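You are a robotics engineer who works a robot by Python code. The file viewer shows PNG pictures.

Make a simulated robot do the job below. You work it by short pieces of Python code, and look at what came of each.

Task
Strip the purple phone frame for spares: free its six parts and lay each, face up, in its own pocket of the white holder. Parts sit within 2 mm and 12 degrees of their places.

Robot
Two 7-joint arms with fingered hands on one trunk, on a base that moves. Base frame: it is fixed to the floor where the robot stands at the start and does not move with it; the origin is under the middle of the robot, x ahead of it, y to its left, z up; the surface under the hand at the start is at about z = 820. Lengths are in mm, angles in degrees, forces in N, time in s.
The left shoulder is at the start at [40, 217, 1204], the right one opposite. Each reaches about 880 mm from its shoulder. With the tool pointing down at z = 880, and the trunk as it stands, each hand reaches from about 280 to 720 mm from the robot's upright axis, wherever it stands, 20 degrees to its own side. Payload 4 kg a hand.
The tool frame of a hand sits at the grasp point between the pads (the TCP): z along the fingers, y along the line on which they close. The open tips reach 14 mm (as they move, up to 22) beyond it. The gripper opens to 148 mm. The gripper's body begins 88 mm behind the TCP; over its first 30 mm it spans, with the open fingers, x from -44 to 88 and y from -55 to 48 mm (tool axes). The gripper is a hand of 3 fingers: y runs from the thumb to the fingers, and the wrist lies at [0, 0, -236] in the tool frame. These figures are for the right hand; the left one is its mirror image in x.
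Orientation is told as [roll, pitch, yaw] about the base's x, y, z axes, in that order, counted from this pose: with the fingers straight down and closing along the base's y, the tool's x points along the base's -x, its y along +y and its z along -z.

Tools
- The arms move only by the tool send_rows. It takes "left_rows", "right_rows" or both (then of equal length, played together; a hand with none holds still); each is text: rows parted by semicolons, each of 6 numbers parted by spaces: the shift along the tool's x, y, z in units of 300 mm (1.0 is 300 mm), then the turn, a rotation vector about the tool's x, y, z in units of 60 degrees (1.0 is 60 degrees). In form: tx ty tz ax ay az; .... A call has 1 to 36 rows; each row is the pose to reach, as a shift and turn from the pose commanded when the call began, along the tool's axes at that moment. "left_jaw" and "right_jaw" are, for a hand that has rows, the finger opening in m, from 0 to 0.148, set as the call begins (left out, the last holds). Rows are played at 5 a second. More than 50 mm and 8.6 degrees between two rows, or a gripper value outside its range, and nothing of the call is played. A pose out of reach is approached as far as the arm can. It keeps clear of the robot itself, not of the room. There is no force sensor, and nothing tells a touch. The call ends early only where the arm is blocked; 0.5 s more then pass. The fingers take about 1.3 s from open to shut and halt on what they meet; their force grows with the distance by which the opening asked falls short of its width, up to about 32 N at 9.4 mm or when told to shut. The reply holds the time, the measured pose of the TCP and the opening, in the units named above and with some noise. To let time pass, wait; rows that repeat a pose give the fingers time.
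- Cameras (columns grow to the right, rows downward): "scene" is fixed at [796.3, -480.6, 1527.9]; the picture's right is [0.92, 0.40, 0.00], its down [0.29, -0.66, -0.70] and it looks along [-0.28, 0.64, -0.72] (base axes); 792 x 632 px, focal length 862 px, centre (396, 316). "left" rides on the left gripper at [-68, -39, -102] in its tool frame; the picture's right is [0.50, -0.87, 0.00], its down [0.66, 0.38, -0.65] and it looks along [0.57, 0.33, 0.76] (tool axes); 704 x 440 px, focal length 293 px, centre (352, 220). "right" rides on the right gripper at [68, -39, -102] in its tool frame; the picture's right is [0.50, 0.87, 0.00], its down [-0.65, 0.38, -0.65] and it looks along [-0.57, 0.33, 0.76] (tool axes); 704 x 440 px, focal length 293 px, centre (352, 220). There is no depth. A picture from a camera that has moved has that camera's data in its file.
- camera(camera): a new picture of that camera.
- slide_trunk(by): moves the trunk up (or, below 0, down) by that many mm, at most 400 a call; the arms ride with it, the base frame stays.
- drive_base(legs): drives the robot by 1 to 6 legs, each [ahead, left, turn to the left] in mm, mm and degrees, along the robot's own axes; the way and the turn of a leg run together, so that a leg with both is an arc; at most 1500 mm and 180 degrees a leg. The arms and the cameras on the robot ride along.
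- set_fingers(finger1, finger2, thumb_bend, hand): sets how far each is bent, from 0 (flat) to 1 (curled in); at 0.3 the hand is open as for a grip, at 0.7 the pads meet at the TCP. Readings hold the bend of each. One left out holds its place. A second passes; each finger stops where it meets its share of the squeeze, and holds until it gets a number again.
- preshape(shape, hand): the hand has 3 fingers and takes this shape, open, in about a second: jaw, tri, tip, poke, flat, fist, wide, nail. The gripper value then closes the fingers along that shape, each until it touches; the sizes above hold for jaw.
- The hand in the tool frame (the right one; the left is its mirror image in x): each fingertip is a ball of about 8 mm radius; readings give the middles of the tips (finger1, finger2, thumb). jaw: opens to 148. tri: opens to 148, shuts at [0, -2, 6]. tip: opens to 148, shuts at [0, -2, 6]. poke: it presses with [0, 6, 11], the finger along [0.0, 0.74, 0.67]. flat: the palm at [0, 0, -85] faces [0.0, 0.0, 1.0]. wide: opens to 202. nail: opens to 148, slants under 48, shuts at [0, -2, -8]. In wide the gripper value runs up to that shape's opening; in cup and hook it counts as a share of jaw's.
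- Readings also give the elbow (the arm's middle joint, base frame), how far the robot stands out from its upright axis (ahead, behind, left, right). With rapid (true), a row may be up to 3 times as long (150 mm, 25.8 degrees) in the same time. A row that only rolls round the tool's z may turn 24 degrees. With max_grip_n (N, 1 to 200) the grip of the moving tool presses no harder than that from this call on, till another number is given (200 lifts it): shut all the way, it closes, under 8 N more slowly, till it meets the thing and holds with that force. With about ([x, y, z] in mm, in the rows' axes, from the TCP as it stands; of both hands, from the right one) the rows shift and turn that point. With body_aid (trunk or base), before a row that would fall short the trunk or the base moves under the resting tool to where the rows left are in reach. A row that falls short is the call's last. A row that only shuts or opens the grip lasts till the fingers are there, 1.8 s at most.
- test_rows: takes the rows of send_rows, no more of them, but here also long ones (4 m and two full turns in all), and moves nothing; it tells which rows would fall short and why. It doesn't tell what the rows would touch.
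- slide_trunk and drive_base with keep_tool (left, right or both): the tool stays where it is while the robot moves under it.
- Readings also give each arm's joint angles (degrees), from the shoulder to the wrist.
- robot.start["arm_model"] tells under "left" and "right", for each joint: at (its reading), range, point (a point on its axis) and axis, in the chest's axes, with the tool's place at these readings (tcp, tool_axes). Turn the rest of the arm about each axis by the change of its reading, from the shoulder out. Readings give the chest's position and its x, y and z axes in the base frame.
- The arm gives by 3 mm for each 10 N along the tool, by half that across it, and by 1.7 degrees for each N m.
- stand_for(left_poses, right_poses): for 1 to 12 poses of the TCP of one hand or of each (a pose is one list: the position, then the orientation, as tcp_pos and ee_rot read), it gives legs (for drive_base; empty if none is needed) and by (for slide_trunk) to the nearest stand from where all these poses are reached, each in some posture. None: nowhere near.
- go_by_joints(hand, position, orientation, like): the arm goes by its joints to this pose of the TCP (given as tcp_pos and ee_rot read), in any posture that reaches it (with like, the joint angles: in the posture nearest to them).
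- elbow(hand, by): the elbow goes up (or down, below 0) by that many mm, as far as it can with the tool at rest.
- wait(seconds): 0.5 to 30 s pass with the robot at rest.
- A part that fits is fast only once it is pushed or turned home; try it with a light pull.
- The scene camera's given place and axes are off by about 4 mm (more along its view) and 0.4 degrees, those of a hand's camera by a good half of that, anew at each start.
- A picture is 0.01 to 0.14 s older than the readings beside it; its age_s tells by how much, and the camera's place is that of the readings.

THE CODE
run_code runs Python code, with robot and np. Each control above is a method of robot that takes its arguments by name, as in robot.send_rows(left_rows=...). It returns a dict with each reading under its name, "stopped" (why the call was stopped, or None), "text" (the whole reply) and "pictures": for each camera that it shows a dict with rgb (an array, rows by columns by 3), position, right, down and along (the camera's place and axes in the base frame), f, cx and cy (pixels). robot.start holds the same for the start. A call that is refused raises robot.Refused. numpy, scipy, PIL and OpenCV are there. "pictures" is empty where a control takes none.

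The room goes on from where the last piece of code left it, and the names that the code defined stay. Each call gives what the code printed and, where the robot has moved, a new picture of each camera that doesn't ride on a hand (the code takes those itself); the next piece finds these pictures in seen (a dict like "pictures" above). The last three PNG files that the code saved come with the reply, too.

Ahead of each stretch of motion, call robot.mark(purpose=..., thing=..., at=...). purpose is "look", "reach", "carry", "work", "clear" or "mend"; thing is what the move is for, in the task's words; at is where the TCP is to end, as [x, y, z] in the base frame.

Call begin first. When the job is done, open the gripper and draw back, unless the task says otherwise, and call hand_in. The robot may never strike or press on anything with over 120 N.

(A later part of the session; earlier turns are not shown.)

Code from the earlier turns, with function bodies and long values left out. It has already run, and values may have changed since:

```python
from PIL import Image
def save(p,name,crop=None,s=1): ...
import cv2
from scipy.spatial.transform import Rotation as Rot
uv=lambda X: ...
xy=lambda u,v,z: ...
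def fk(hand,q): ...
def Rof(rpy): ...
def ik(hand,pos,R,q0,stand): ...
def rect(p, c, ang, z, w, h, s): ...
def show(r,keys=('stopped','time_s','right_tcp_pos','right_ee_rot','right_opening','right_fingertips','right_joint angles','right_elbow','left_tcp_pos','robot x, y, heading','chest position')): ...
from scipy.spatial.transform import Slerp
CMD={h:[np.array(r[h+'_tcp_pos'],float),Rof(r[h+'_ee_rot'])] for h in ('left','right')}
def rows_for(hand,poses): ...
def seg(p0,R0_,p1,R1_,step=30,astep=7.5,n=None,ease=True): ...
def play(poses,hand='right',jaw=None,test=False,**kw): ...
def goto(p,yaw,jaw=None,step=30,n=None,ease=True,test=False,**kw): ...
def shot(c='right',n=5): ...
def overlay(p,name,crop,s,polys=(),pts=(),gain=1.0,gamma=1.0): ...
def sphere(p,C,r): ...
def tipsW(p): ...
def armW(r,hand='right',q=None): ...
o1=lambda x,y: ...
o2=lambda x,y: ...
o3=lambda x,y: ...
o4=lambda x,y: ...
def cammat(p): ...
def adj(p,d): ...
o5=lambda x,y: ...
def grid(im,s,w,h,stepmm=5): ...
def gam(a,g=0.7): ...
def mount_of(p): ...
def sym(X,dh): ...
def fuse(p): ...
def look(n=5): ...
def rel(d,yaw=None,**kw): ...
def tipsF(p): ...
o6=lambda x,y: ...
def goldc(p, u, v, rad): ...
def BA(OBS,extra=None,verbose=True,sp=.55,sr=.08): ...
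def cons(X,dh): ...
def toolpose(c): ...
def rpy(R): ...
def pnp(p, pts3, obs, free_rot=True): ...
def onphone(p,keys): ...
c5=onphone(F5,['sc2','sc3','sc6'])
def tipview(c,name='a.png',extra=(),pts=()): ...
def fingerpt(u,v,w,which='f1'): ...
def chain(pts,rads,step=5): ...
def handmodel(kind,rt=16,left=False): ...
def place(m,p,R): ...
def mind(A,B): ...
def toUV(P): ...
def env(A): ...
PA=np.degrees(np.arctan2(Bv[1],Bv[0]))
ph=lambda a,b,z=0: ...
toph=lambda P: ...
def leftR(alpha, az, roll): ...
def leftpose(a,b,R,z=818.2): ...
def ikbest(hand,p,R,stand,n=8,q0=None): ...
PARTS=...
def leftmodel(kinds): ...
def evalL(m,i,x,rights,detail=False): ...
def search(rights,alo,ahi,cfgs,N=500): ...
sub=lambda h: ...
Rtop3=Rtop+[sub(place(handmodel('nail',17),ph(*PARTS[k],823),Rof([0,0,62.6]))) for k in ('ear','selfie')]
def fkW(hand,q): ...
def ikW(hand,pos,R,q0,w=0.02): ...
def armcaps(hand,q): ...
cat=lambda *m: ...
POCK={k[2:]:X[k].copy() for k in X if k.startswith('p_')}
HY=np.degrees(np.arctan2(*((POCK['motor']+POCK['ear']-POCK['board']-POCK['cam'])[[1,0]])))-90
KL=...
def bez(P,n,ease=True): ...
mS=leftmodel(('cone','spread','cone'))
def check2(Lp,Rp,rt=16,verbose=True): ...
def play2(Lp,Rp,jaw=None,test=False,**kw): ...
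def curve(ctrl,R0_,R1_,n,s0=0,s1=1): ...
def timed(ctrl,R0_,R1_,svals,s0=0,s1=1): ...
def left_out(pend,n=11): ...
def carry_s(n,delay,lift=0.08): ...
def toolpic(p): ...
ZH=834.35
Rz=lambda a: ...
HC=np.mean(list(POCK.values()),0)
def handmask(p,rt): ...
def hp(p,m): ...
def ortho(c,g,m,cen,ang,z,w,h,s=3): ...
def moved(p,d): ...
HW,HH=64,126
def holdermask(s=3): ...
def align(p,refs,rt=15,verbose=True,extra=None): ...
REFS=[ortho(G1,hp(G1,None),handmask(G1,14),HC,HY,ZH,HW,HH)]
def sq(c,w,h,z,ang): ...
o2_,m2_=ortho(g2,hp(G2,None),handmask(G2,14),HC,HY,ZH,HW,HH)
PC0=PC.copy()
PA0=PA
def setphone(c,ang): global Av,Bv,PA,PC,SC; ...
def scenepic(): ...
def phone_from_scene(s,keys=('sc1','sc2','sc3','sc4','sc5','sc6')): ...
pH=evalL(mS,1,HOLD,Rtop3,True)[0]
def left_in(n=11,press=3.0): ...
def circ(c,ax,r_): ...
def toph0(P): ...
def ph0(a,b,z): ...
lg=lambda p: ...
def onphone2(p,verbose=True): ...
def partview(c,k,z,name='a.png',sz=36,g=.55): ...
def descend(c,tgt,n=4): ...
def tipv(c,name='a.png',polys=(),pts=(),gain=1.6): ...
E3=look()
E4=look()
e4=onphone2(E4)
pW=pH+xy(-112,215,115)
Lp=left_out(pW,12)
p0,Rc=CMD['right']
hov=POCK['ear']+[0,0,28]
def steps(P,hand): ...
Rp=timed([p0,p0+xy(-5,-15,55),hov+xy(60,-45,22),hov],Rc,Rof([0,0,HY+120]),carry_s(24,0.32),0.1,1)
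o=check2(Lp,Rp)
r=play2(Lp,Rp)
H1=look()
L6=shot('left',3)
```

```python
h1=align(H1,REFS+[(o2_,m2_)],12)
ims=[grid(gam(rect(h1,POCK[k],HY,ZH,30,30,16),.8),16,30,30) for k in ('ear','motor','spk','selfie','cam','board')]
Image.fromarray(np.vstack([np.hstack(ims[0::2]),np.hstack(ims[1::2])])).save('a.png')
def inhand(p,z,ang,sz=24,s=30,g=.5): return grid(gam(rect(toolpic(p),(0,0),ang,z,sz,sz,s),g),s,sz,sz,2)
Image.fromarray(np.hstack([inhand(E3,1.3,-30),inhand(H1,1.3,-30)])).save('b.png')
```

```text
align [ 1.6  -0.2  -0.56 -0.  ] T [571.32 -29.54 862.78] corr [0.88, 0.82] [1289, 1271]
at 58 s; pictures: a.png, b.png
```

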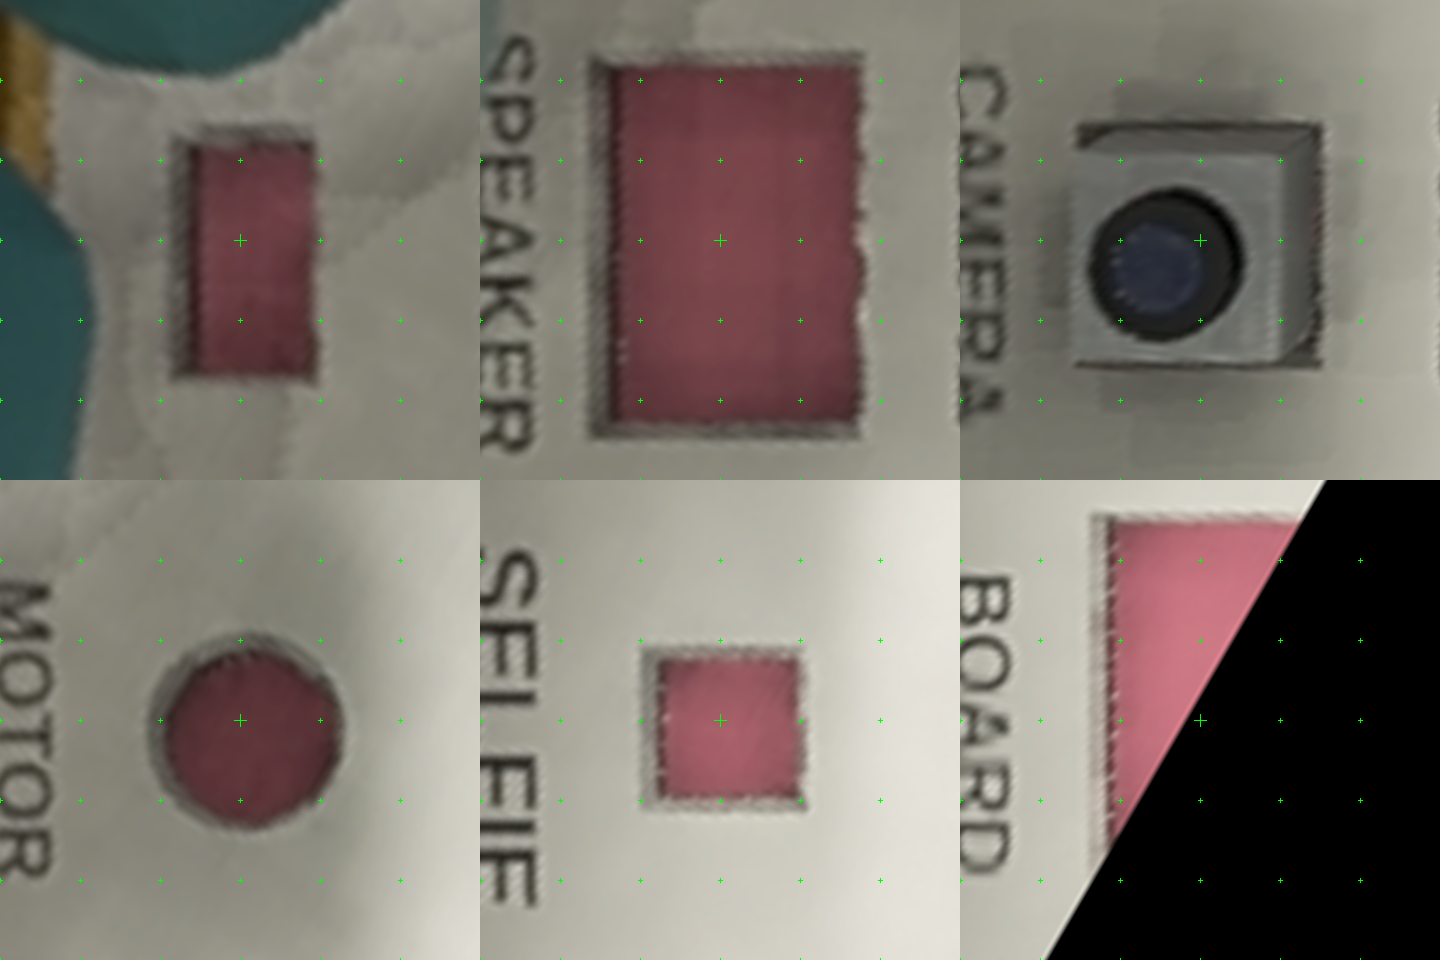

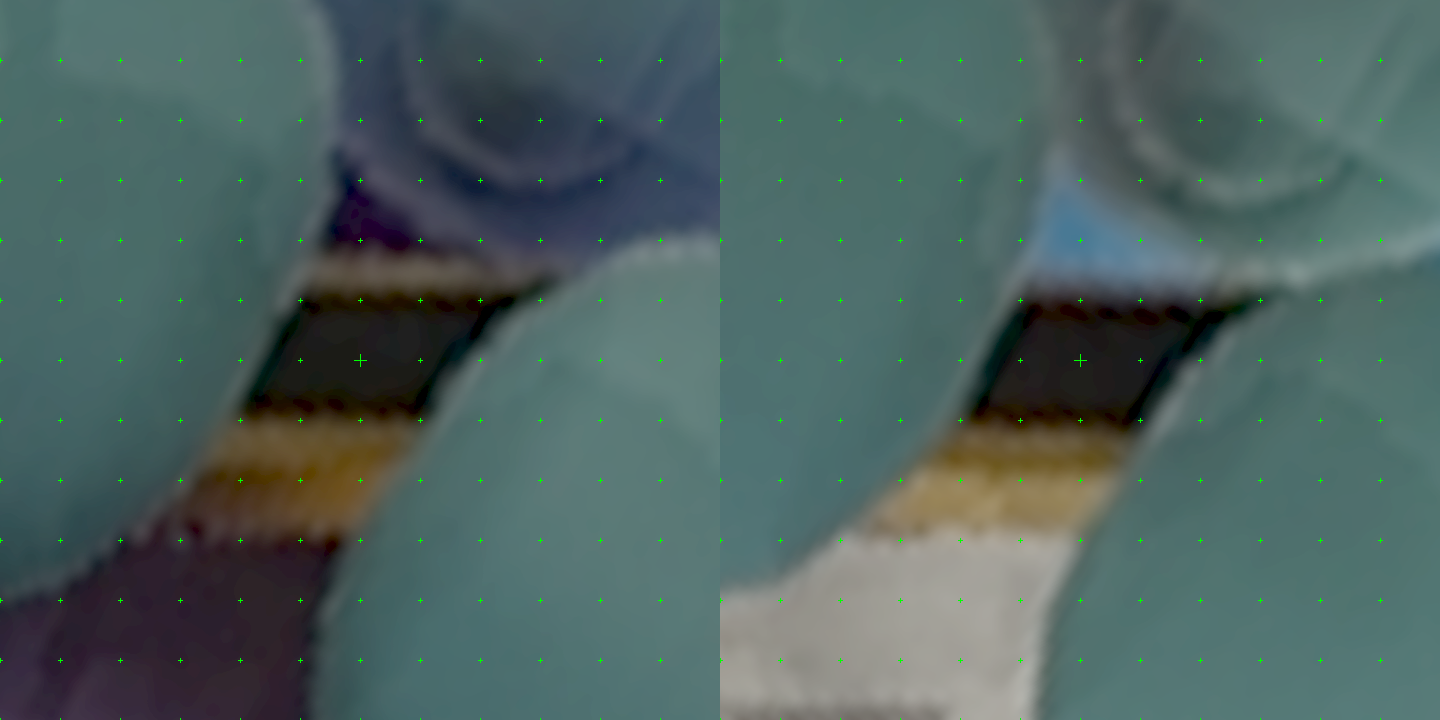

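```python
for k,d in dict(ear=(.35,-.95),spk=(.45,-.4),cam=(0,-.3),motor=(.45,-.7),selfie=(.3,-.55),board=(.35,-.25)).items(): POCK[k]=POCK[k]+Rz(HY)@[d[0],d[1],0]
PS=dict(ear=(9.3,16.3),spk=(17.3,24.3),cam=(15.3,15.3),motor=(12.3,12.3),selfie=(10.3,10.3),board=(14.3,26.3))
with np.printoptions(precision=2):
    for k in POCK: print(k,Rz(-HY)@(POCK[k]-HC))
REFS=[ortho(h1,hp(H1,None),handmask(H1,12),HC,HY,ZH,HW,HH)]
def soft(c,tgt,fr=(.25,.58,.83,.96,1),R=None):
    p0,Rc=CMD['right'];d=tgt-c['T'];R=Rc if R is None else R;sl=Slerp([0,1],Rot.from_matrix([Rc,R]))
    return play([(p0+np.r_[d[:2]*min(1,s*1.6),d[2]*s],sl(min(1,s*1.6)).as_matrix()) for s in fr])
def placeview(c,k,off,size,zb,name='a.png'):
    return tipv(c,name,[(sq(POCK[k],*PS[k],ZH,HY),'lime'),(sq(c['T']+off,*size,c['T'][2]+zb,HY),'red')],gain=1.5)
off=Rz(HY)@[0,0.85,0];tgt=POCK['ear']-off;tgt[2]=839.6
robot.mark(purpose='carry',thing='earpiece into the EARPIECE pocket',at=np.r_[tgt[:2],835.5].round(1).tolist())
r=soft(h1,tgt);show(r,('stopped','time_s','right_tcp_pos','right_ee_rot','right_opening'))
H2=look();h2=align(H2,REFS,12);print('err uv',Rz(-HY)@(h2['T']-tgt),rpy(h2['R']));placeview(h2,'ear',off,(7,14),-2.7)
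```

```text
board [ 15.63 -44.26   0.  ]
cam [-15.22 -44.16   0.  ]
ear [-14.94  43.14   0.  ]
motor [15.8  43.17  0.  ]
selfie [15.7 -0.5  0. ]
spk [-15.07  -0.55   0.  ]
stopped None
time_s 59.1
right_tcp_pos [568.0, -32.8, 840.7]
right_ee_rot [0.2, 0.1, 143.0]
right_opening 8.3
align [ 1.35  0.44  1.11 -0.22] T [570.01 -32.17 842.02] corr [0.18] [3658]
err uv [-1.6  0.7  2.4] [  0.2   0.1 142.7]
at 59 s; pictures: scene, a.png
```

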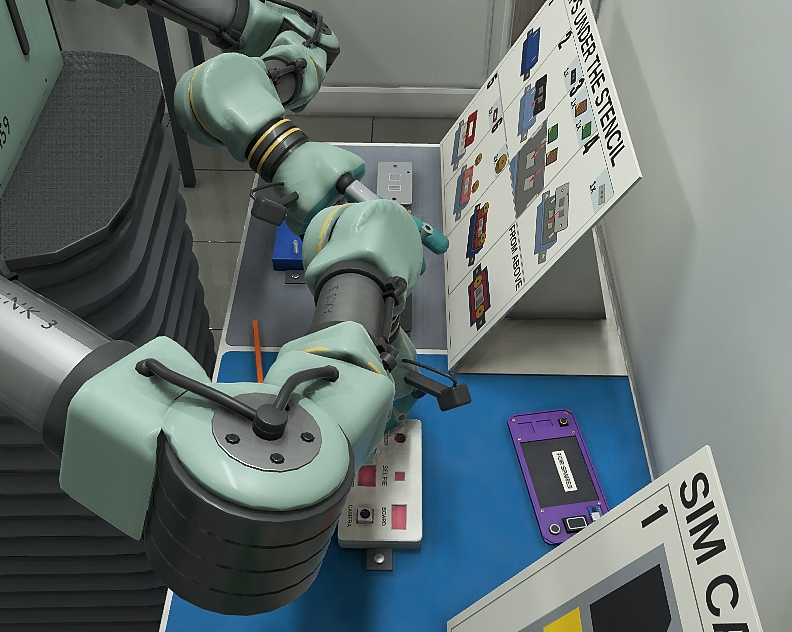

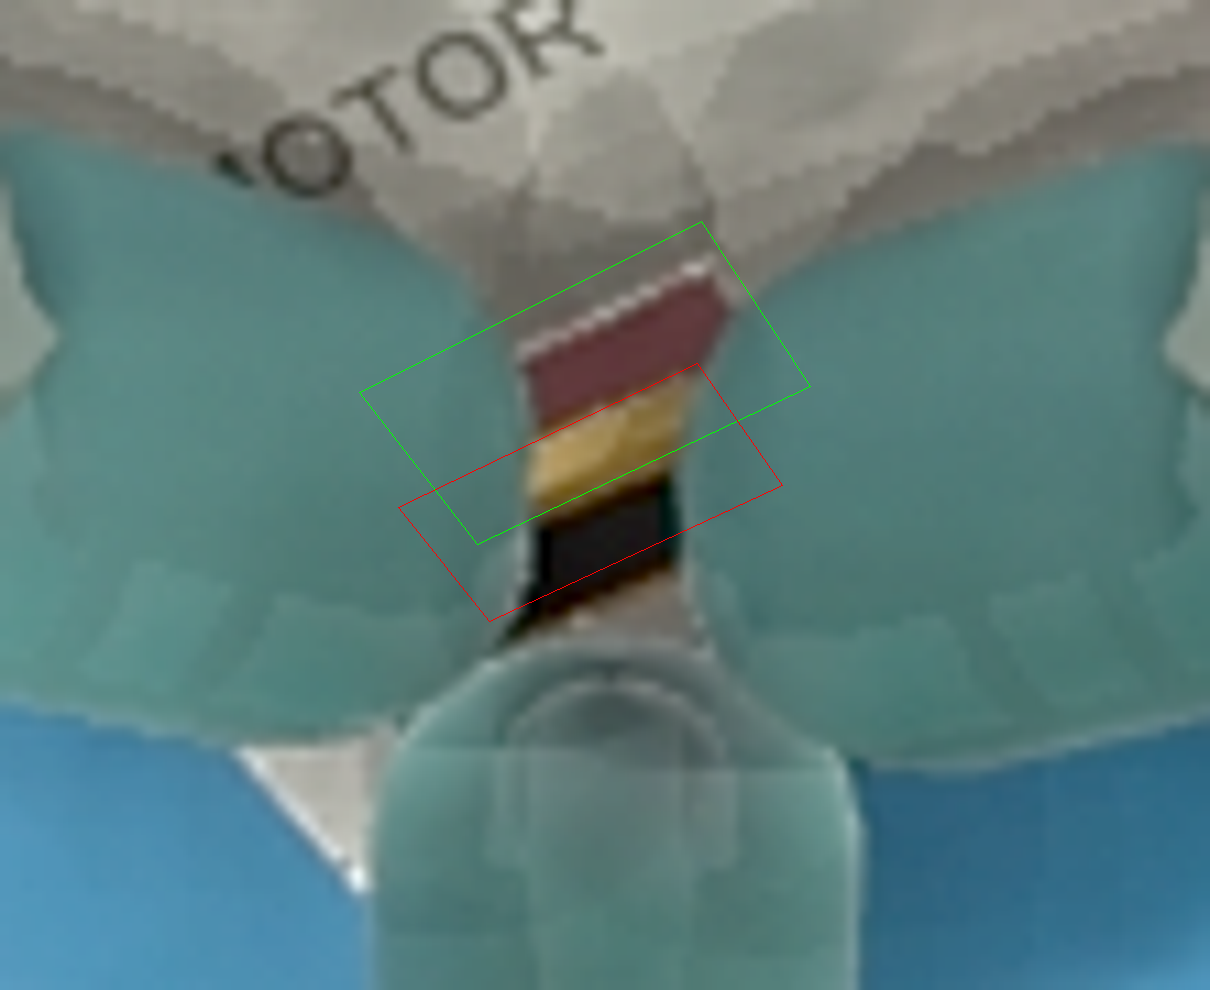

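```python
_align=align
def align(p,refs,rt=15,verbose=True):
    g=hp(p,None);m=handmask(p,rt);hm=holdermask();best=[]
    for dz in (-1.6,-.8,0,.8,1.6):
        o,mm=ortho(moved(p,np.array([0,0,dz,0.])),g,m,HC,HY,ZH,HW,HH);sc=0
        for ro,rm in refs:
            A=np.pad(o*mm,12);sc=sc+cv2.matchTemplate(A.astype(np.float32),(ro*rm*hm).astype(np.float32),cv2.TM_CCORR)
        y,x=np.unravel_index(sc.argmax(),sc.shape);best.append((sc.max(),dz,x-12,y-12))
    _,dz,x,y=max(best);d=np.r_[(Rz(HY)@[-x/3,y/3,0])[:2],dz,0]
    if verbose: print('coarse',d)
    return _align(moved(p,d),refs,rt,verbose)
h2=align(H2,REFS,12);print(H2['T'],'err uv',Rz(-HY)@(h2['T']-tgt),rpy(h2['R']));placeview(h2,'ear',off,(7,14),-2.7)
```

```text
coarse [2.3 0.6 0.  0. ]
align [ 0.31  0.19  0.35 -0.01] T [571.24 -31.81 841.26] corr [0.95] [3585]
[568.7 -32.6 840.9] err uv [-0.4  0.6  1.7] [  0.2   0.1 143. ]
at 59 s; pictures: a.png
```

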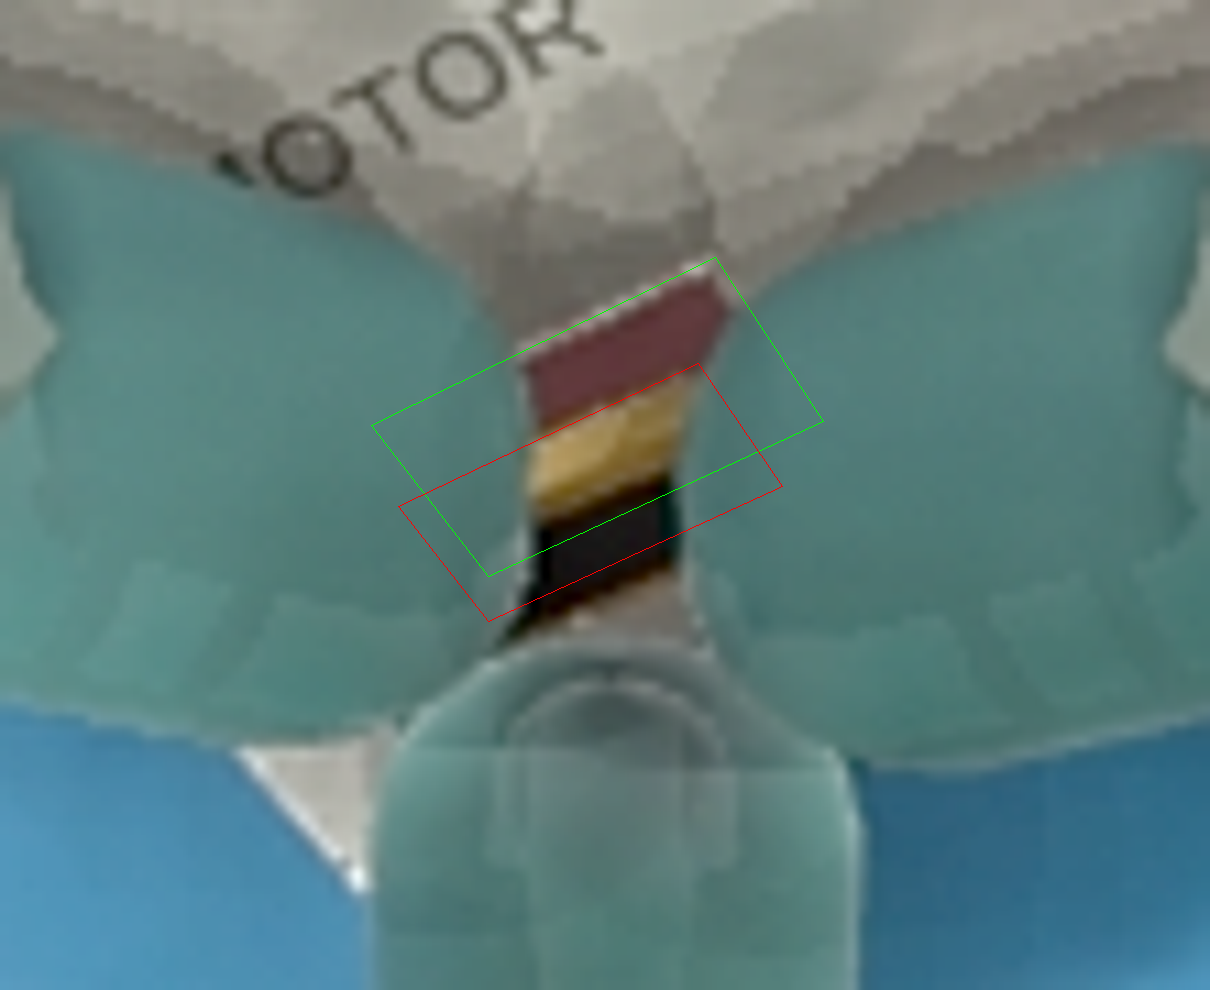

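```python
def setdown(c,tgt,zend,gain=.8):
    p0,Rc=CMD['right'];d=(tgt-c['T'])*gain;dz=zend-c['T'][2]
    return play([(p0+np.r_[d[:2],dz*s],Rc) for s in (.3,.6,.85,1)])
r=setdown(h2,tgt,835.2);show(r,('stopped','time_s','right_tcp_pos','right_ee_rot','right_opening'))
H3=look();h3=align(H3,REFS,12);print('err uv',Rz(-HY)@(h3['T']-tgt),rpy(h3['R']));placeview(h3,'ear',off,(7,14),-2.7)
```

```text
stopped None
time_s 60.5
right_tcp_pos [569.3, -33.6, 835.5]
right_ee_rot [0.1, 0.1, 143.0]
right_opening 8.8
coarse [2.7 0.4 0.  0. ]
align [ 0.07 -0.04 -0.1   0.04] T [572.03 -32.24 835.2 ] corr [0.96] [3321]
err uv [ 0.2 -0.1 -4.4] [  0.1   0.1 143. ]
at 61 s; pictures: scene, a.png
```

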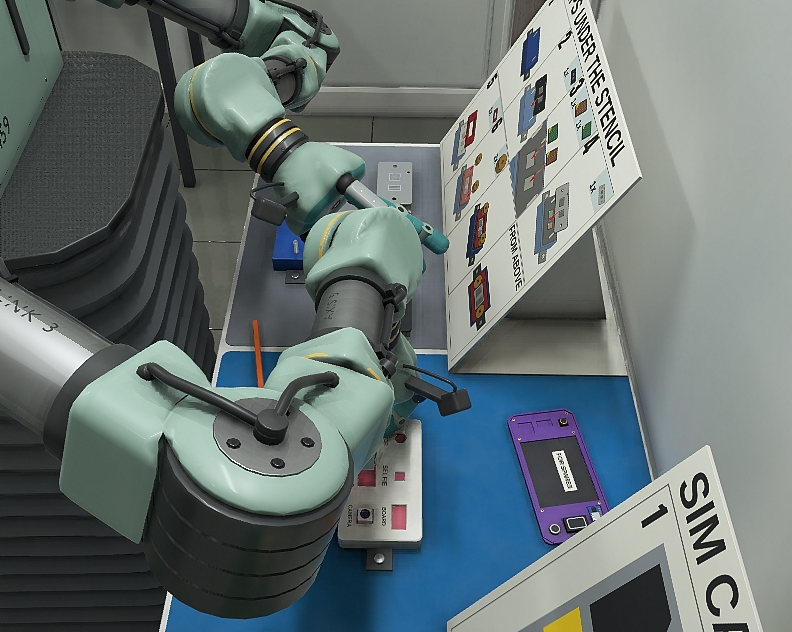

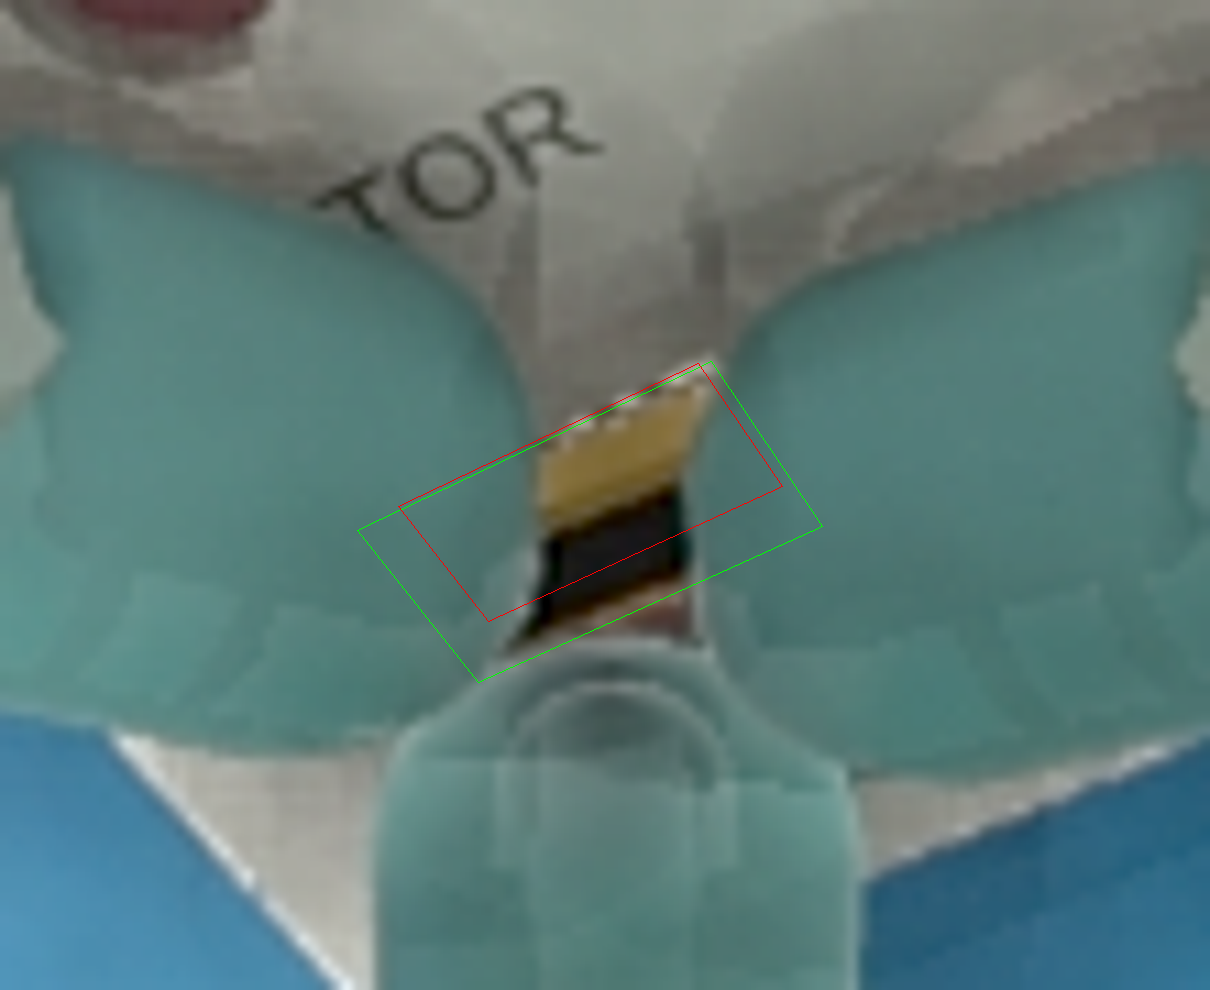

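```python
robot.mark(purpose='clear',thing='earpiece',at=h3['T'].round(1).tolist())
r=play([tuple(CMD['right'])],jaw=18);show(r,('stopped','time_s','right_tcp_pos','right_opening','right_fingertips'))
H4=look();h4=align(H4,REFS,16);tipv(h4,'a.png',[(sq(POCK['ear'],*PS['ear'],ZH,HY),'lime'),(sq(POCK['ear'],7,14,835.6,HY),'red')],gain=1.5)
ims=[grid(gam(rect(c5,ph0(*PARTS['selfie'],0),PA0,zz,24,24,30),.55),30,24,24,2) for zz in (821.3,823.6)]
Image.fromarray(np.hstack(ims)).save('b.png')
S6=scenepic();c_,a_=phone_from_scene(S6);print(c_-PC0,a_-PA0);setphone(c_,a_)
pH=evalL(mS,1,[25.4,-11.7,127.2,-22,-7],Rtop3,True)[0];print(pH)
p0,Rc=CMD['right'];hov=ph(*PARTS['selfie'],836)+[0.5,0,0]
Rp=curve([p0,p0+[0,0,60],hov+xy(-50,-55,55),hov],Rc,Rof([0,0,PA+30]),19,0.04,0.82)
Lp=[tuple(CMD['left'])]*9+left_in(12)
o=check2(Lp,Rp,16);print(steps(Lp,'left'),steps(Rp,'right'),play2(Lp,Rp,test=True))
```

```text
stopped None
time_s 61.8
right_tcp_pos [570.8, -32.8, 835.0]
right_opening 17.8
right_fingertips [[13.1, 8.8, -9.0], [-13.1, 8.0, -9.2], [-0.1, -16.9, -9.4]]
coarse [ 1.6 -0.4  0.   0. ]
align [-0.04  0.09 -0.02 -0.04] T [572.17 -32.82 834.76] corr [0.96] [3211]
[-0.6  0.7  0. ] 0.19135656225271447
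[749.2 -80.3 858.5]
[(45, 49, 76, 0), (45, 49, 77, 0), (47, 49, 77, 0), (48, 49, 78, 0), (46, 49, 78, 0), (43, 49, 78, 0), (39, 49, 77, 0), (42, 49, 75, 0), (51, 49, 59, 0), (56, 45, 43, 0), (62, 38, 31, 0), (62, 31, 28, 0), (57, 26, 34, 0), (43, 24, 37, 0), (27, 25, 36, 0), (32, 30, 34, 0), (45, 39, 26, 0), (52, 37, 20, 0), (49, 28, 16, 0), (40, 28, 16, 0), (35, 31, 16, 0), (37, 24, 16, 0), (38, 19, 16, 0), (39, 18, 16, 0)] q [ 54.  -9. -91.  74.  10. -59. 143.] [  77.   18.  -90.   61. -129.   96.   68.]
(np.float64(35.0), np.float64(0.0)) (np.float64(16.7), np.float64(7.3)) every row is in reach
left fingertips at the last pose, as now bent (base frame): [[759.0, -84.0, 864.0], [756.0, -5.0, 824.0], [749.0, -90.0, 846.0]]
right fingertips at the last pose, as now bent (base frame): [[724.0, 67.0, 846.0], [737.0, 90.0, 846.0], [753.0, 67.0, 846.0]]
at 62 s; pictures: scene, a.png, b.png
```

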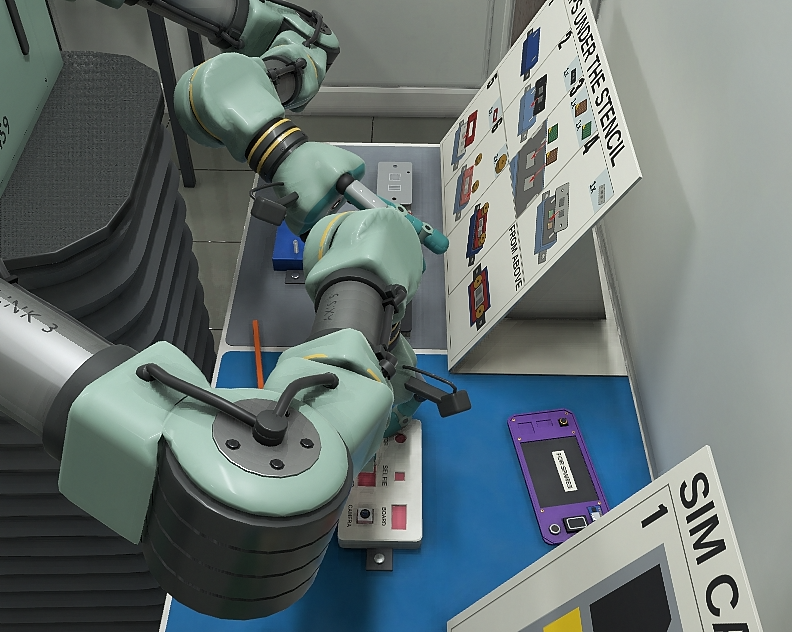

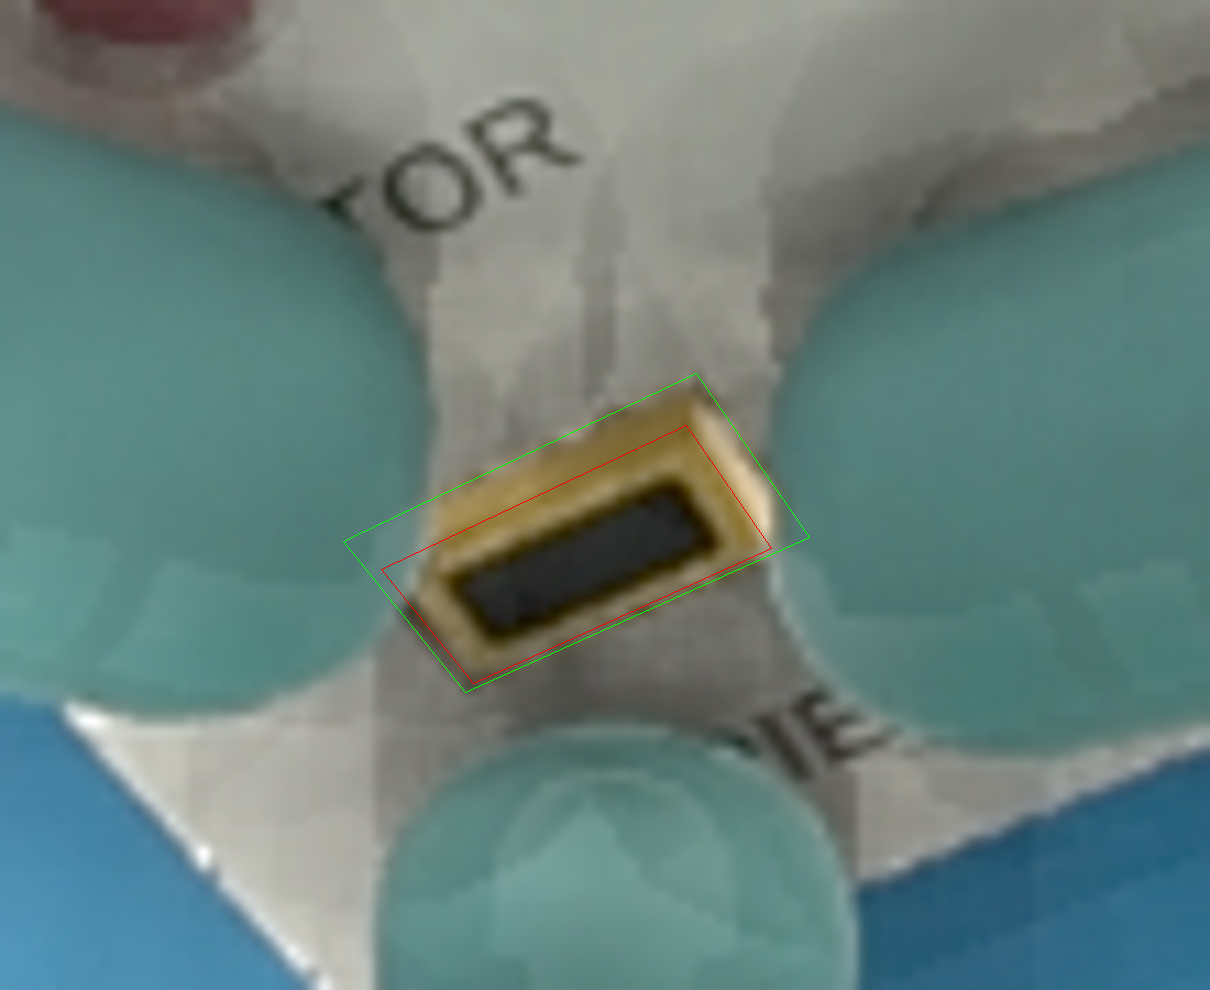

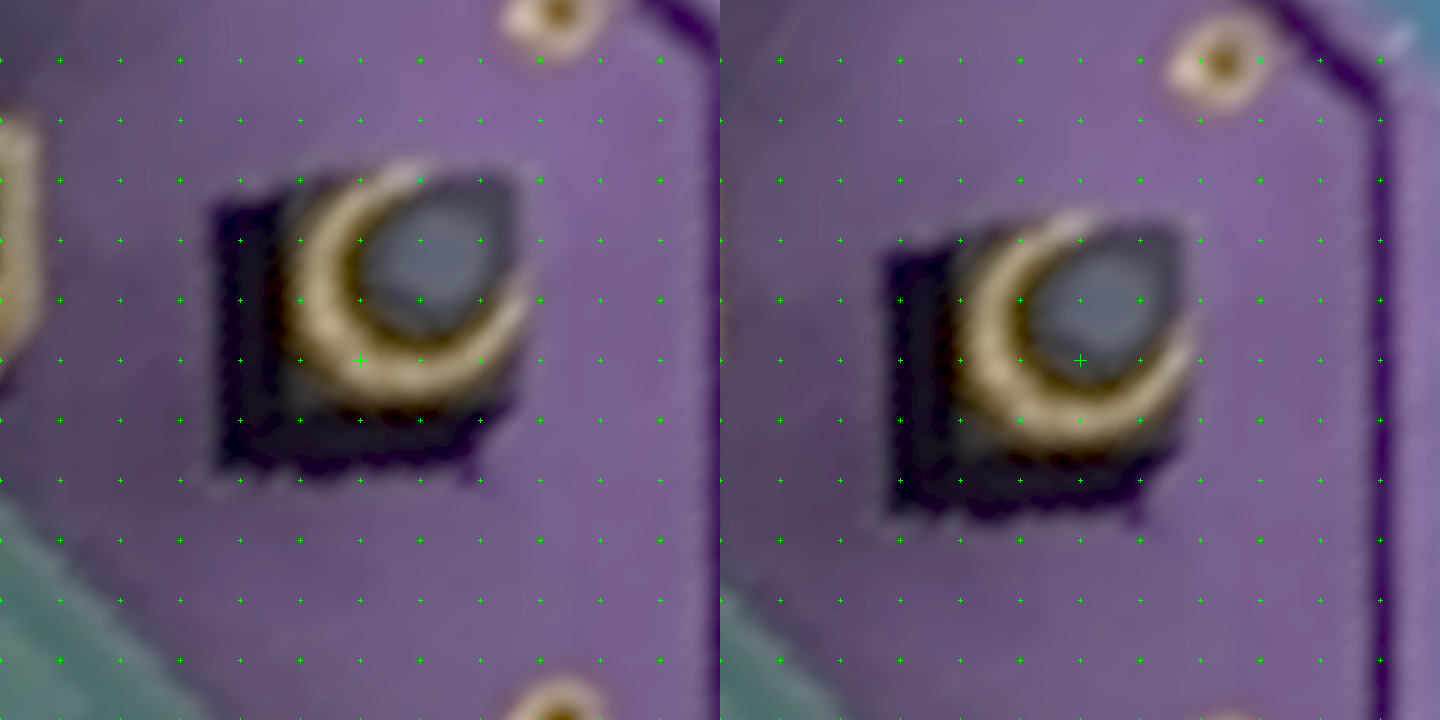

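```python
PARTS['selfie']=(54.05,20.65)
hov=ph(*PARTS['selfie'],835)+[0.5,0,0]
Rp=curve([p0,p0+[0,0,60],hov+xy(-50,-55,55),hov],Rc,Rof([0,0,PA+30]),19,0.04,0.82)
Lp=[tuple(CMD['left'])]*8+left_in(12)
o=check2(Lp,Rp,16);assert o[:,:3].min()>13
robot.mark(purpose='reach',thing='selfie camera in the purple phone frame, left finger holds the frame',at=hov.round(1).tolist())
r=play2(Lp,Rp);show(r,KL+('right_ee_rot','right_fingertips'))
J1=look();j1=onphone2(J1);print(J1['T'])
partview(j1,'selfie',(821.3,823.95));save(J1,'r.png',s=2)
```

```text
[(45, 49, 76, 0), (45, 49, 77, 0), (47, 49, 77, 0), (48, 49, 77, 0), (46, 49, 78, 0), (42, 49, 78, 0), (39, 49, 77, 0), (41, 49, 74, 0), (42, 45, 59, 0), (47, 38, 42, 0), (51, 31, 31, 0), (46, 26, 28, 0), (44, 24, 34, 0), (18, 25, 37, 0), (22, 30, 35, 0), (39, 39, 33, 0), (47, 37, 25, 0), (45, 28, 19, 0), (40, 28, 15, 0), (35, 31, 15, 0), (37, 24, 15, 0), (38, 19, 15, 0), (39, 18, 15, 0)] q [ 54.  -9. -91.  74.  10. -59. 143.] [  77.   18.  -90.   61. -129.   96.   68.]
stopped None
time_s 67.0
left_tcp_pos [749.2, -79.6, 858.0]
left_ee_rot [52.7, -45.2, -72.7]
left_bend [0.68, 0.31, 0.68]
left_fingertips [[-10.8, 5.9, 6.2], [70.0, 42.7, 5.5], [0.3, -11.8, 6.2]]
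left_joint angles [54.9, -9.0, -91.6, 75.9, 10.6, -61.7, 143.5]
left_elbow [382.3, 194.3, 998.7]
right_tcp_pos [739.0, 75.9, 836.5]
right_opening 18.5
chest position [144.1, -66.1, 1203.3]
right_ee_rot [0.1, 0.2, 62.8]
right_fingertips [[15.8, 8.6, -8.0], [-14.7, 9.5, -8.0], [0.5, -17.1, -7.9]]
['l3', 'l4', 'sc2', 'sc3'] d [-0.88 -0.19  0.38  0.3 ] T [738.37  75.41 837.03] ph [ 55.06  21.17 837.03] res 0.29
[739.3  75.6 836.6]
at 67 s; pictures: scene, a.png, r.png
```

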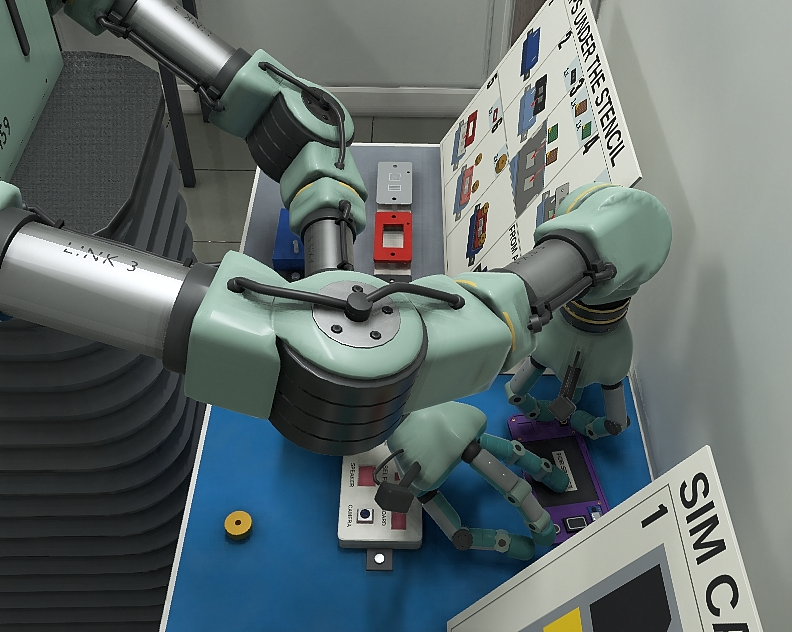

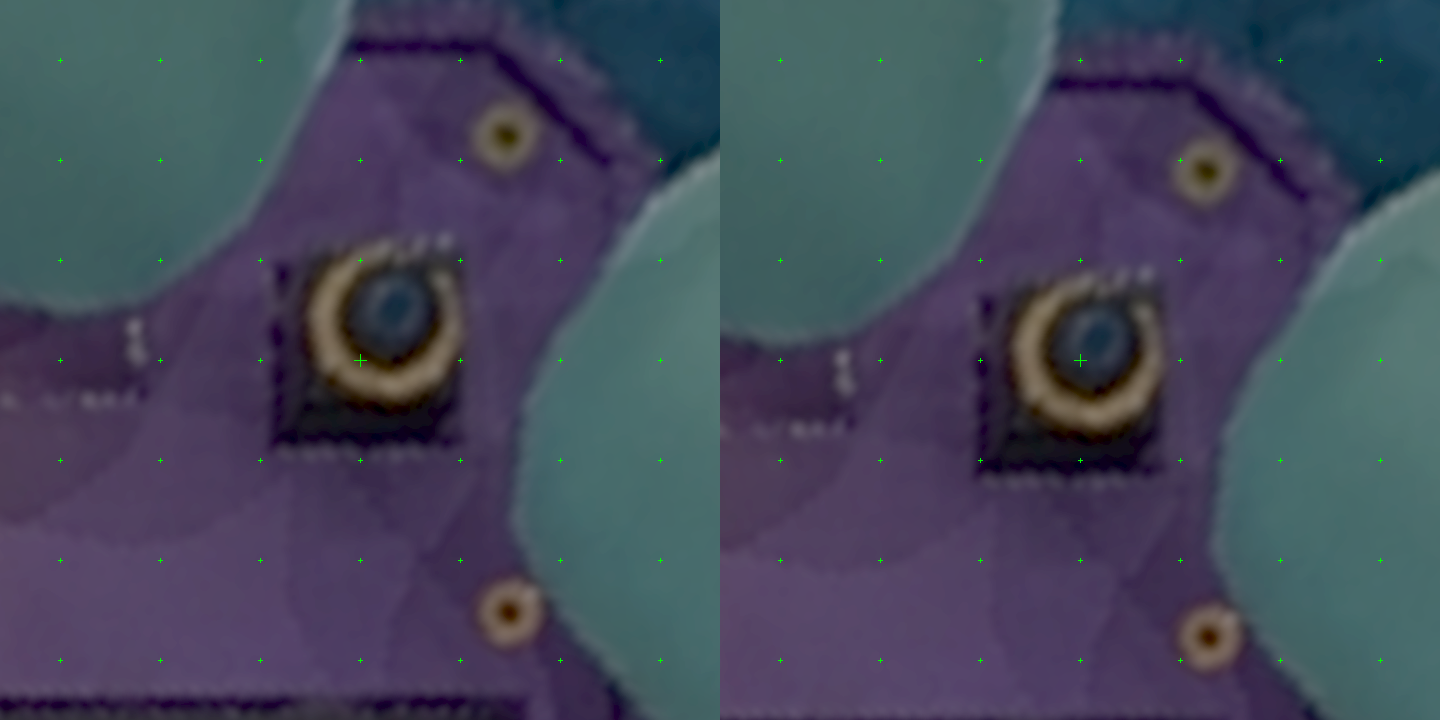

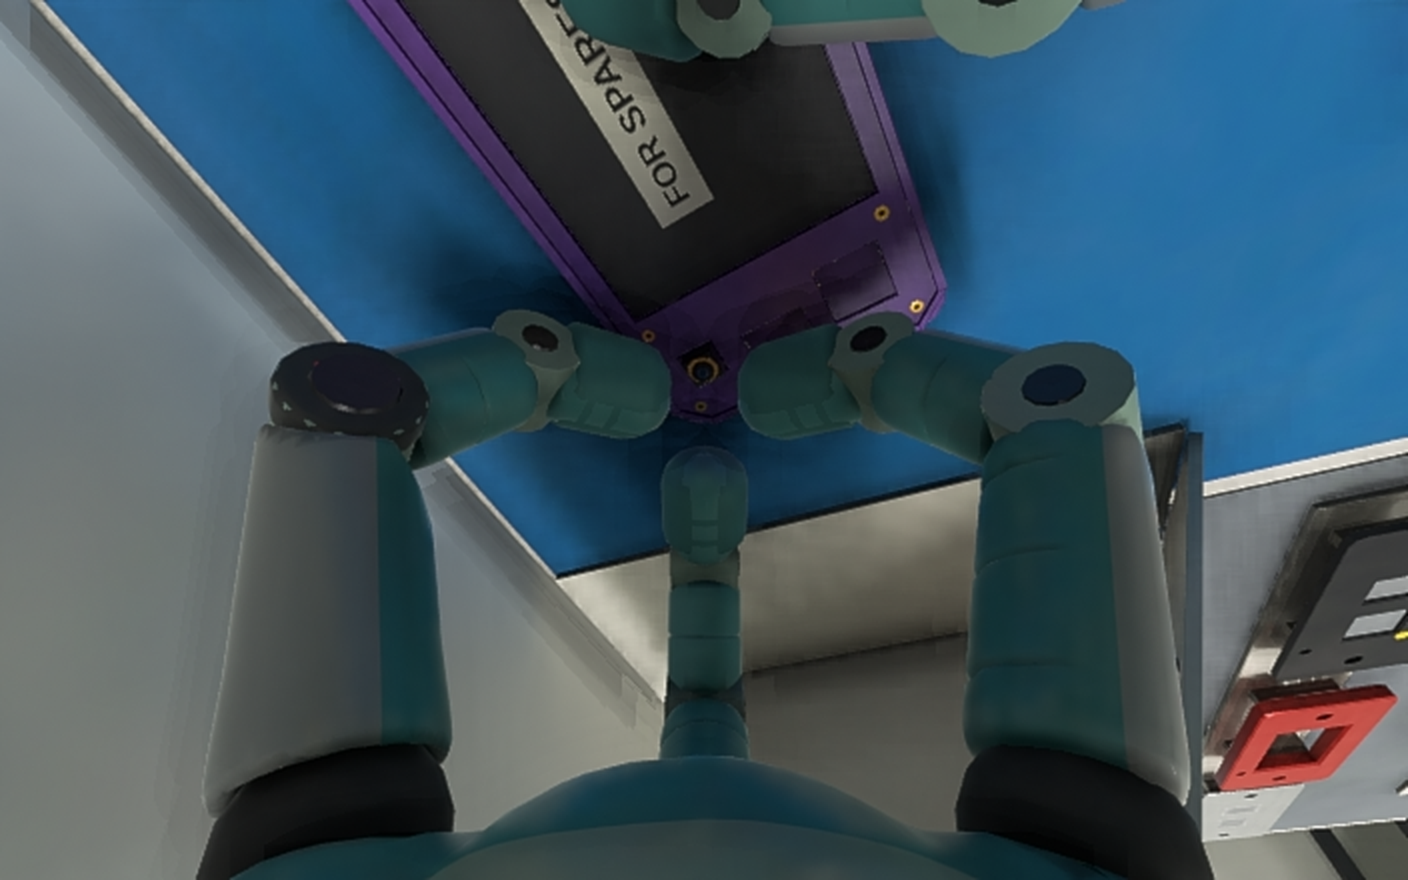

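```python
PARTS['selfie']=(54.15,20.85)
tgt=ph(54.15,21.0,821.0)
robot.mark(purpose='reach',thing='selfie camera',at=tgt.round(1).tolist())
r=descend(j1,tgt);show(r,('stopped','time_s','right_tcp_pos','right_ee_rot','right_opening'))
J2=look();j2=onphone2(J2);tipv(j2,pts=[(np.r_[j2['T'][:2],824],'yellow')])
```

```text
stopped None
time_s 68.5
right_tcp_pos [737.8, 75.4, 823.6]
right_ee_rot [0.1, -0.2, 62.9]
right_opening 19.3
['l3', 'l4', 'sc3'] d [ 0.44 -1.5   0.41  0.13] T [738.26  73.95 823.52] ph [ 53.89  20.29 823.52] res 0.11
at 68 s; pictures: scene, a.png
```

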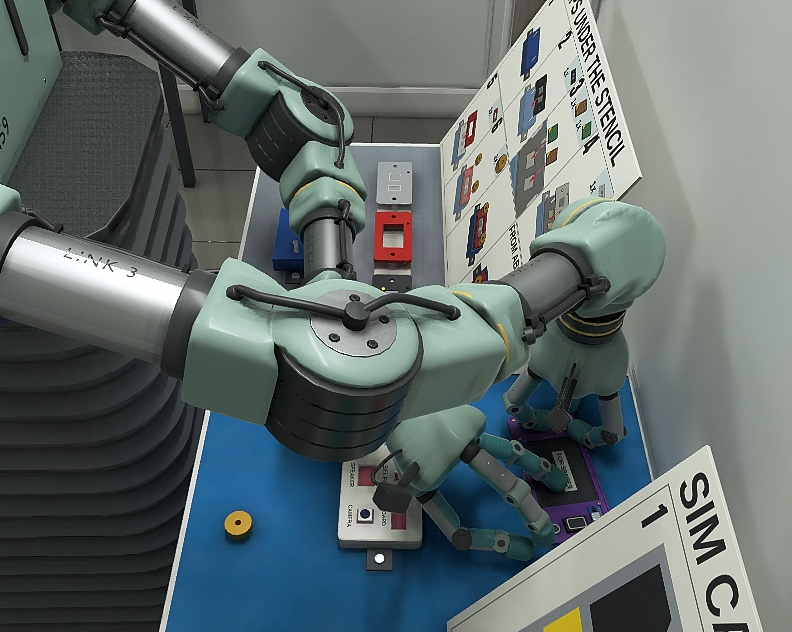

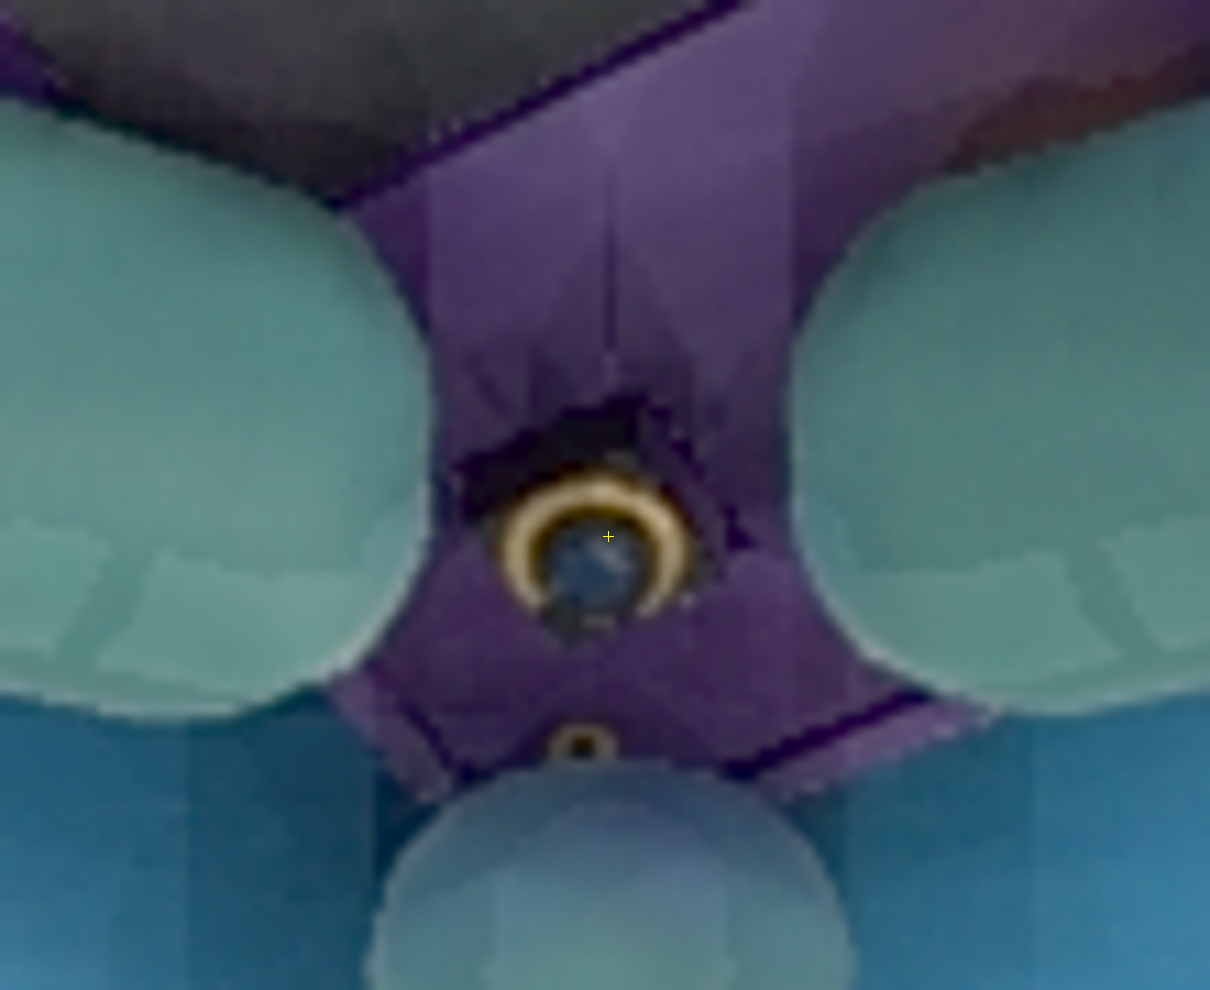

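```python
robot.mark(purpose='work',thing='selfie camera: pinch and pull it free',at=(j2['T']+[0,0,8]).round(1).tolist())
r=play([tuple(CMD['right'])],jaw=0,max_grip_n=6);show(r,('stopped','time_s','right_tcp_pos','right_ee_rot','right_opening','right_fingertips','right_bend'))
J3=look();j3=onphone2(J3);tipv(j3,gain=2.2)
```

```text
stopped None
time_s 69.3
right_tcp_pos [738.4, 74.0, 822.8]
right_ee_rot [0.1, -0.1, 62.9]
right_opening 4.3
right_fingertips [[8.5, 4.5, -7.7], [-9.4, 4.5, -8.3], [0.3, -10.8, -7.3]]
right_bend [0.73, 0.73, 0.62]
['l3', 'l4', 'sc3'] d [ 0.38 -0.43  0.28  0.02] T [739.55  73.42 823.75] ph [ 52.75  21.08 823.75] res 0.11
at 69 s; pictures: scene, a.png
```

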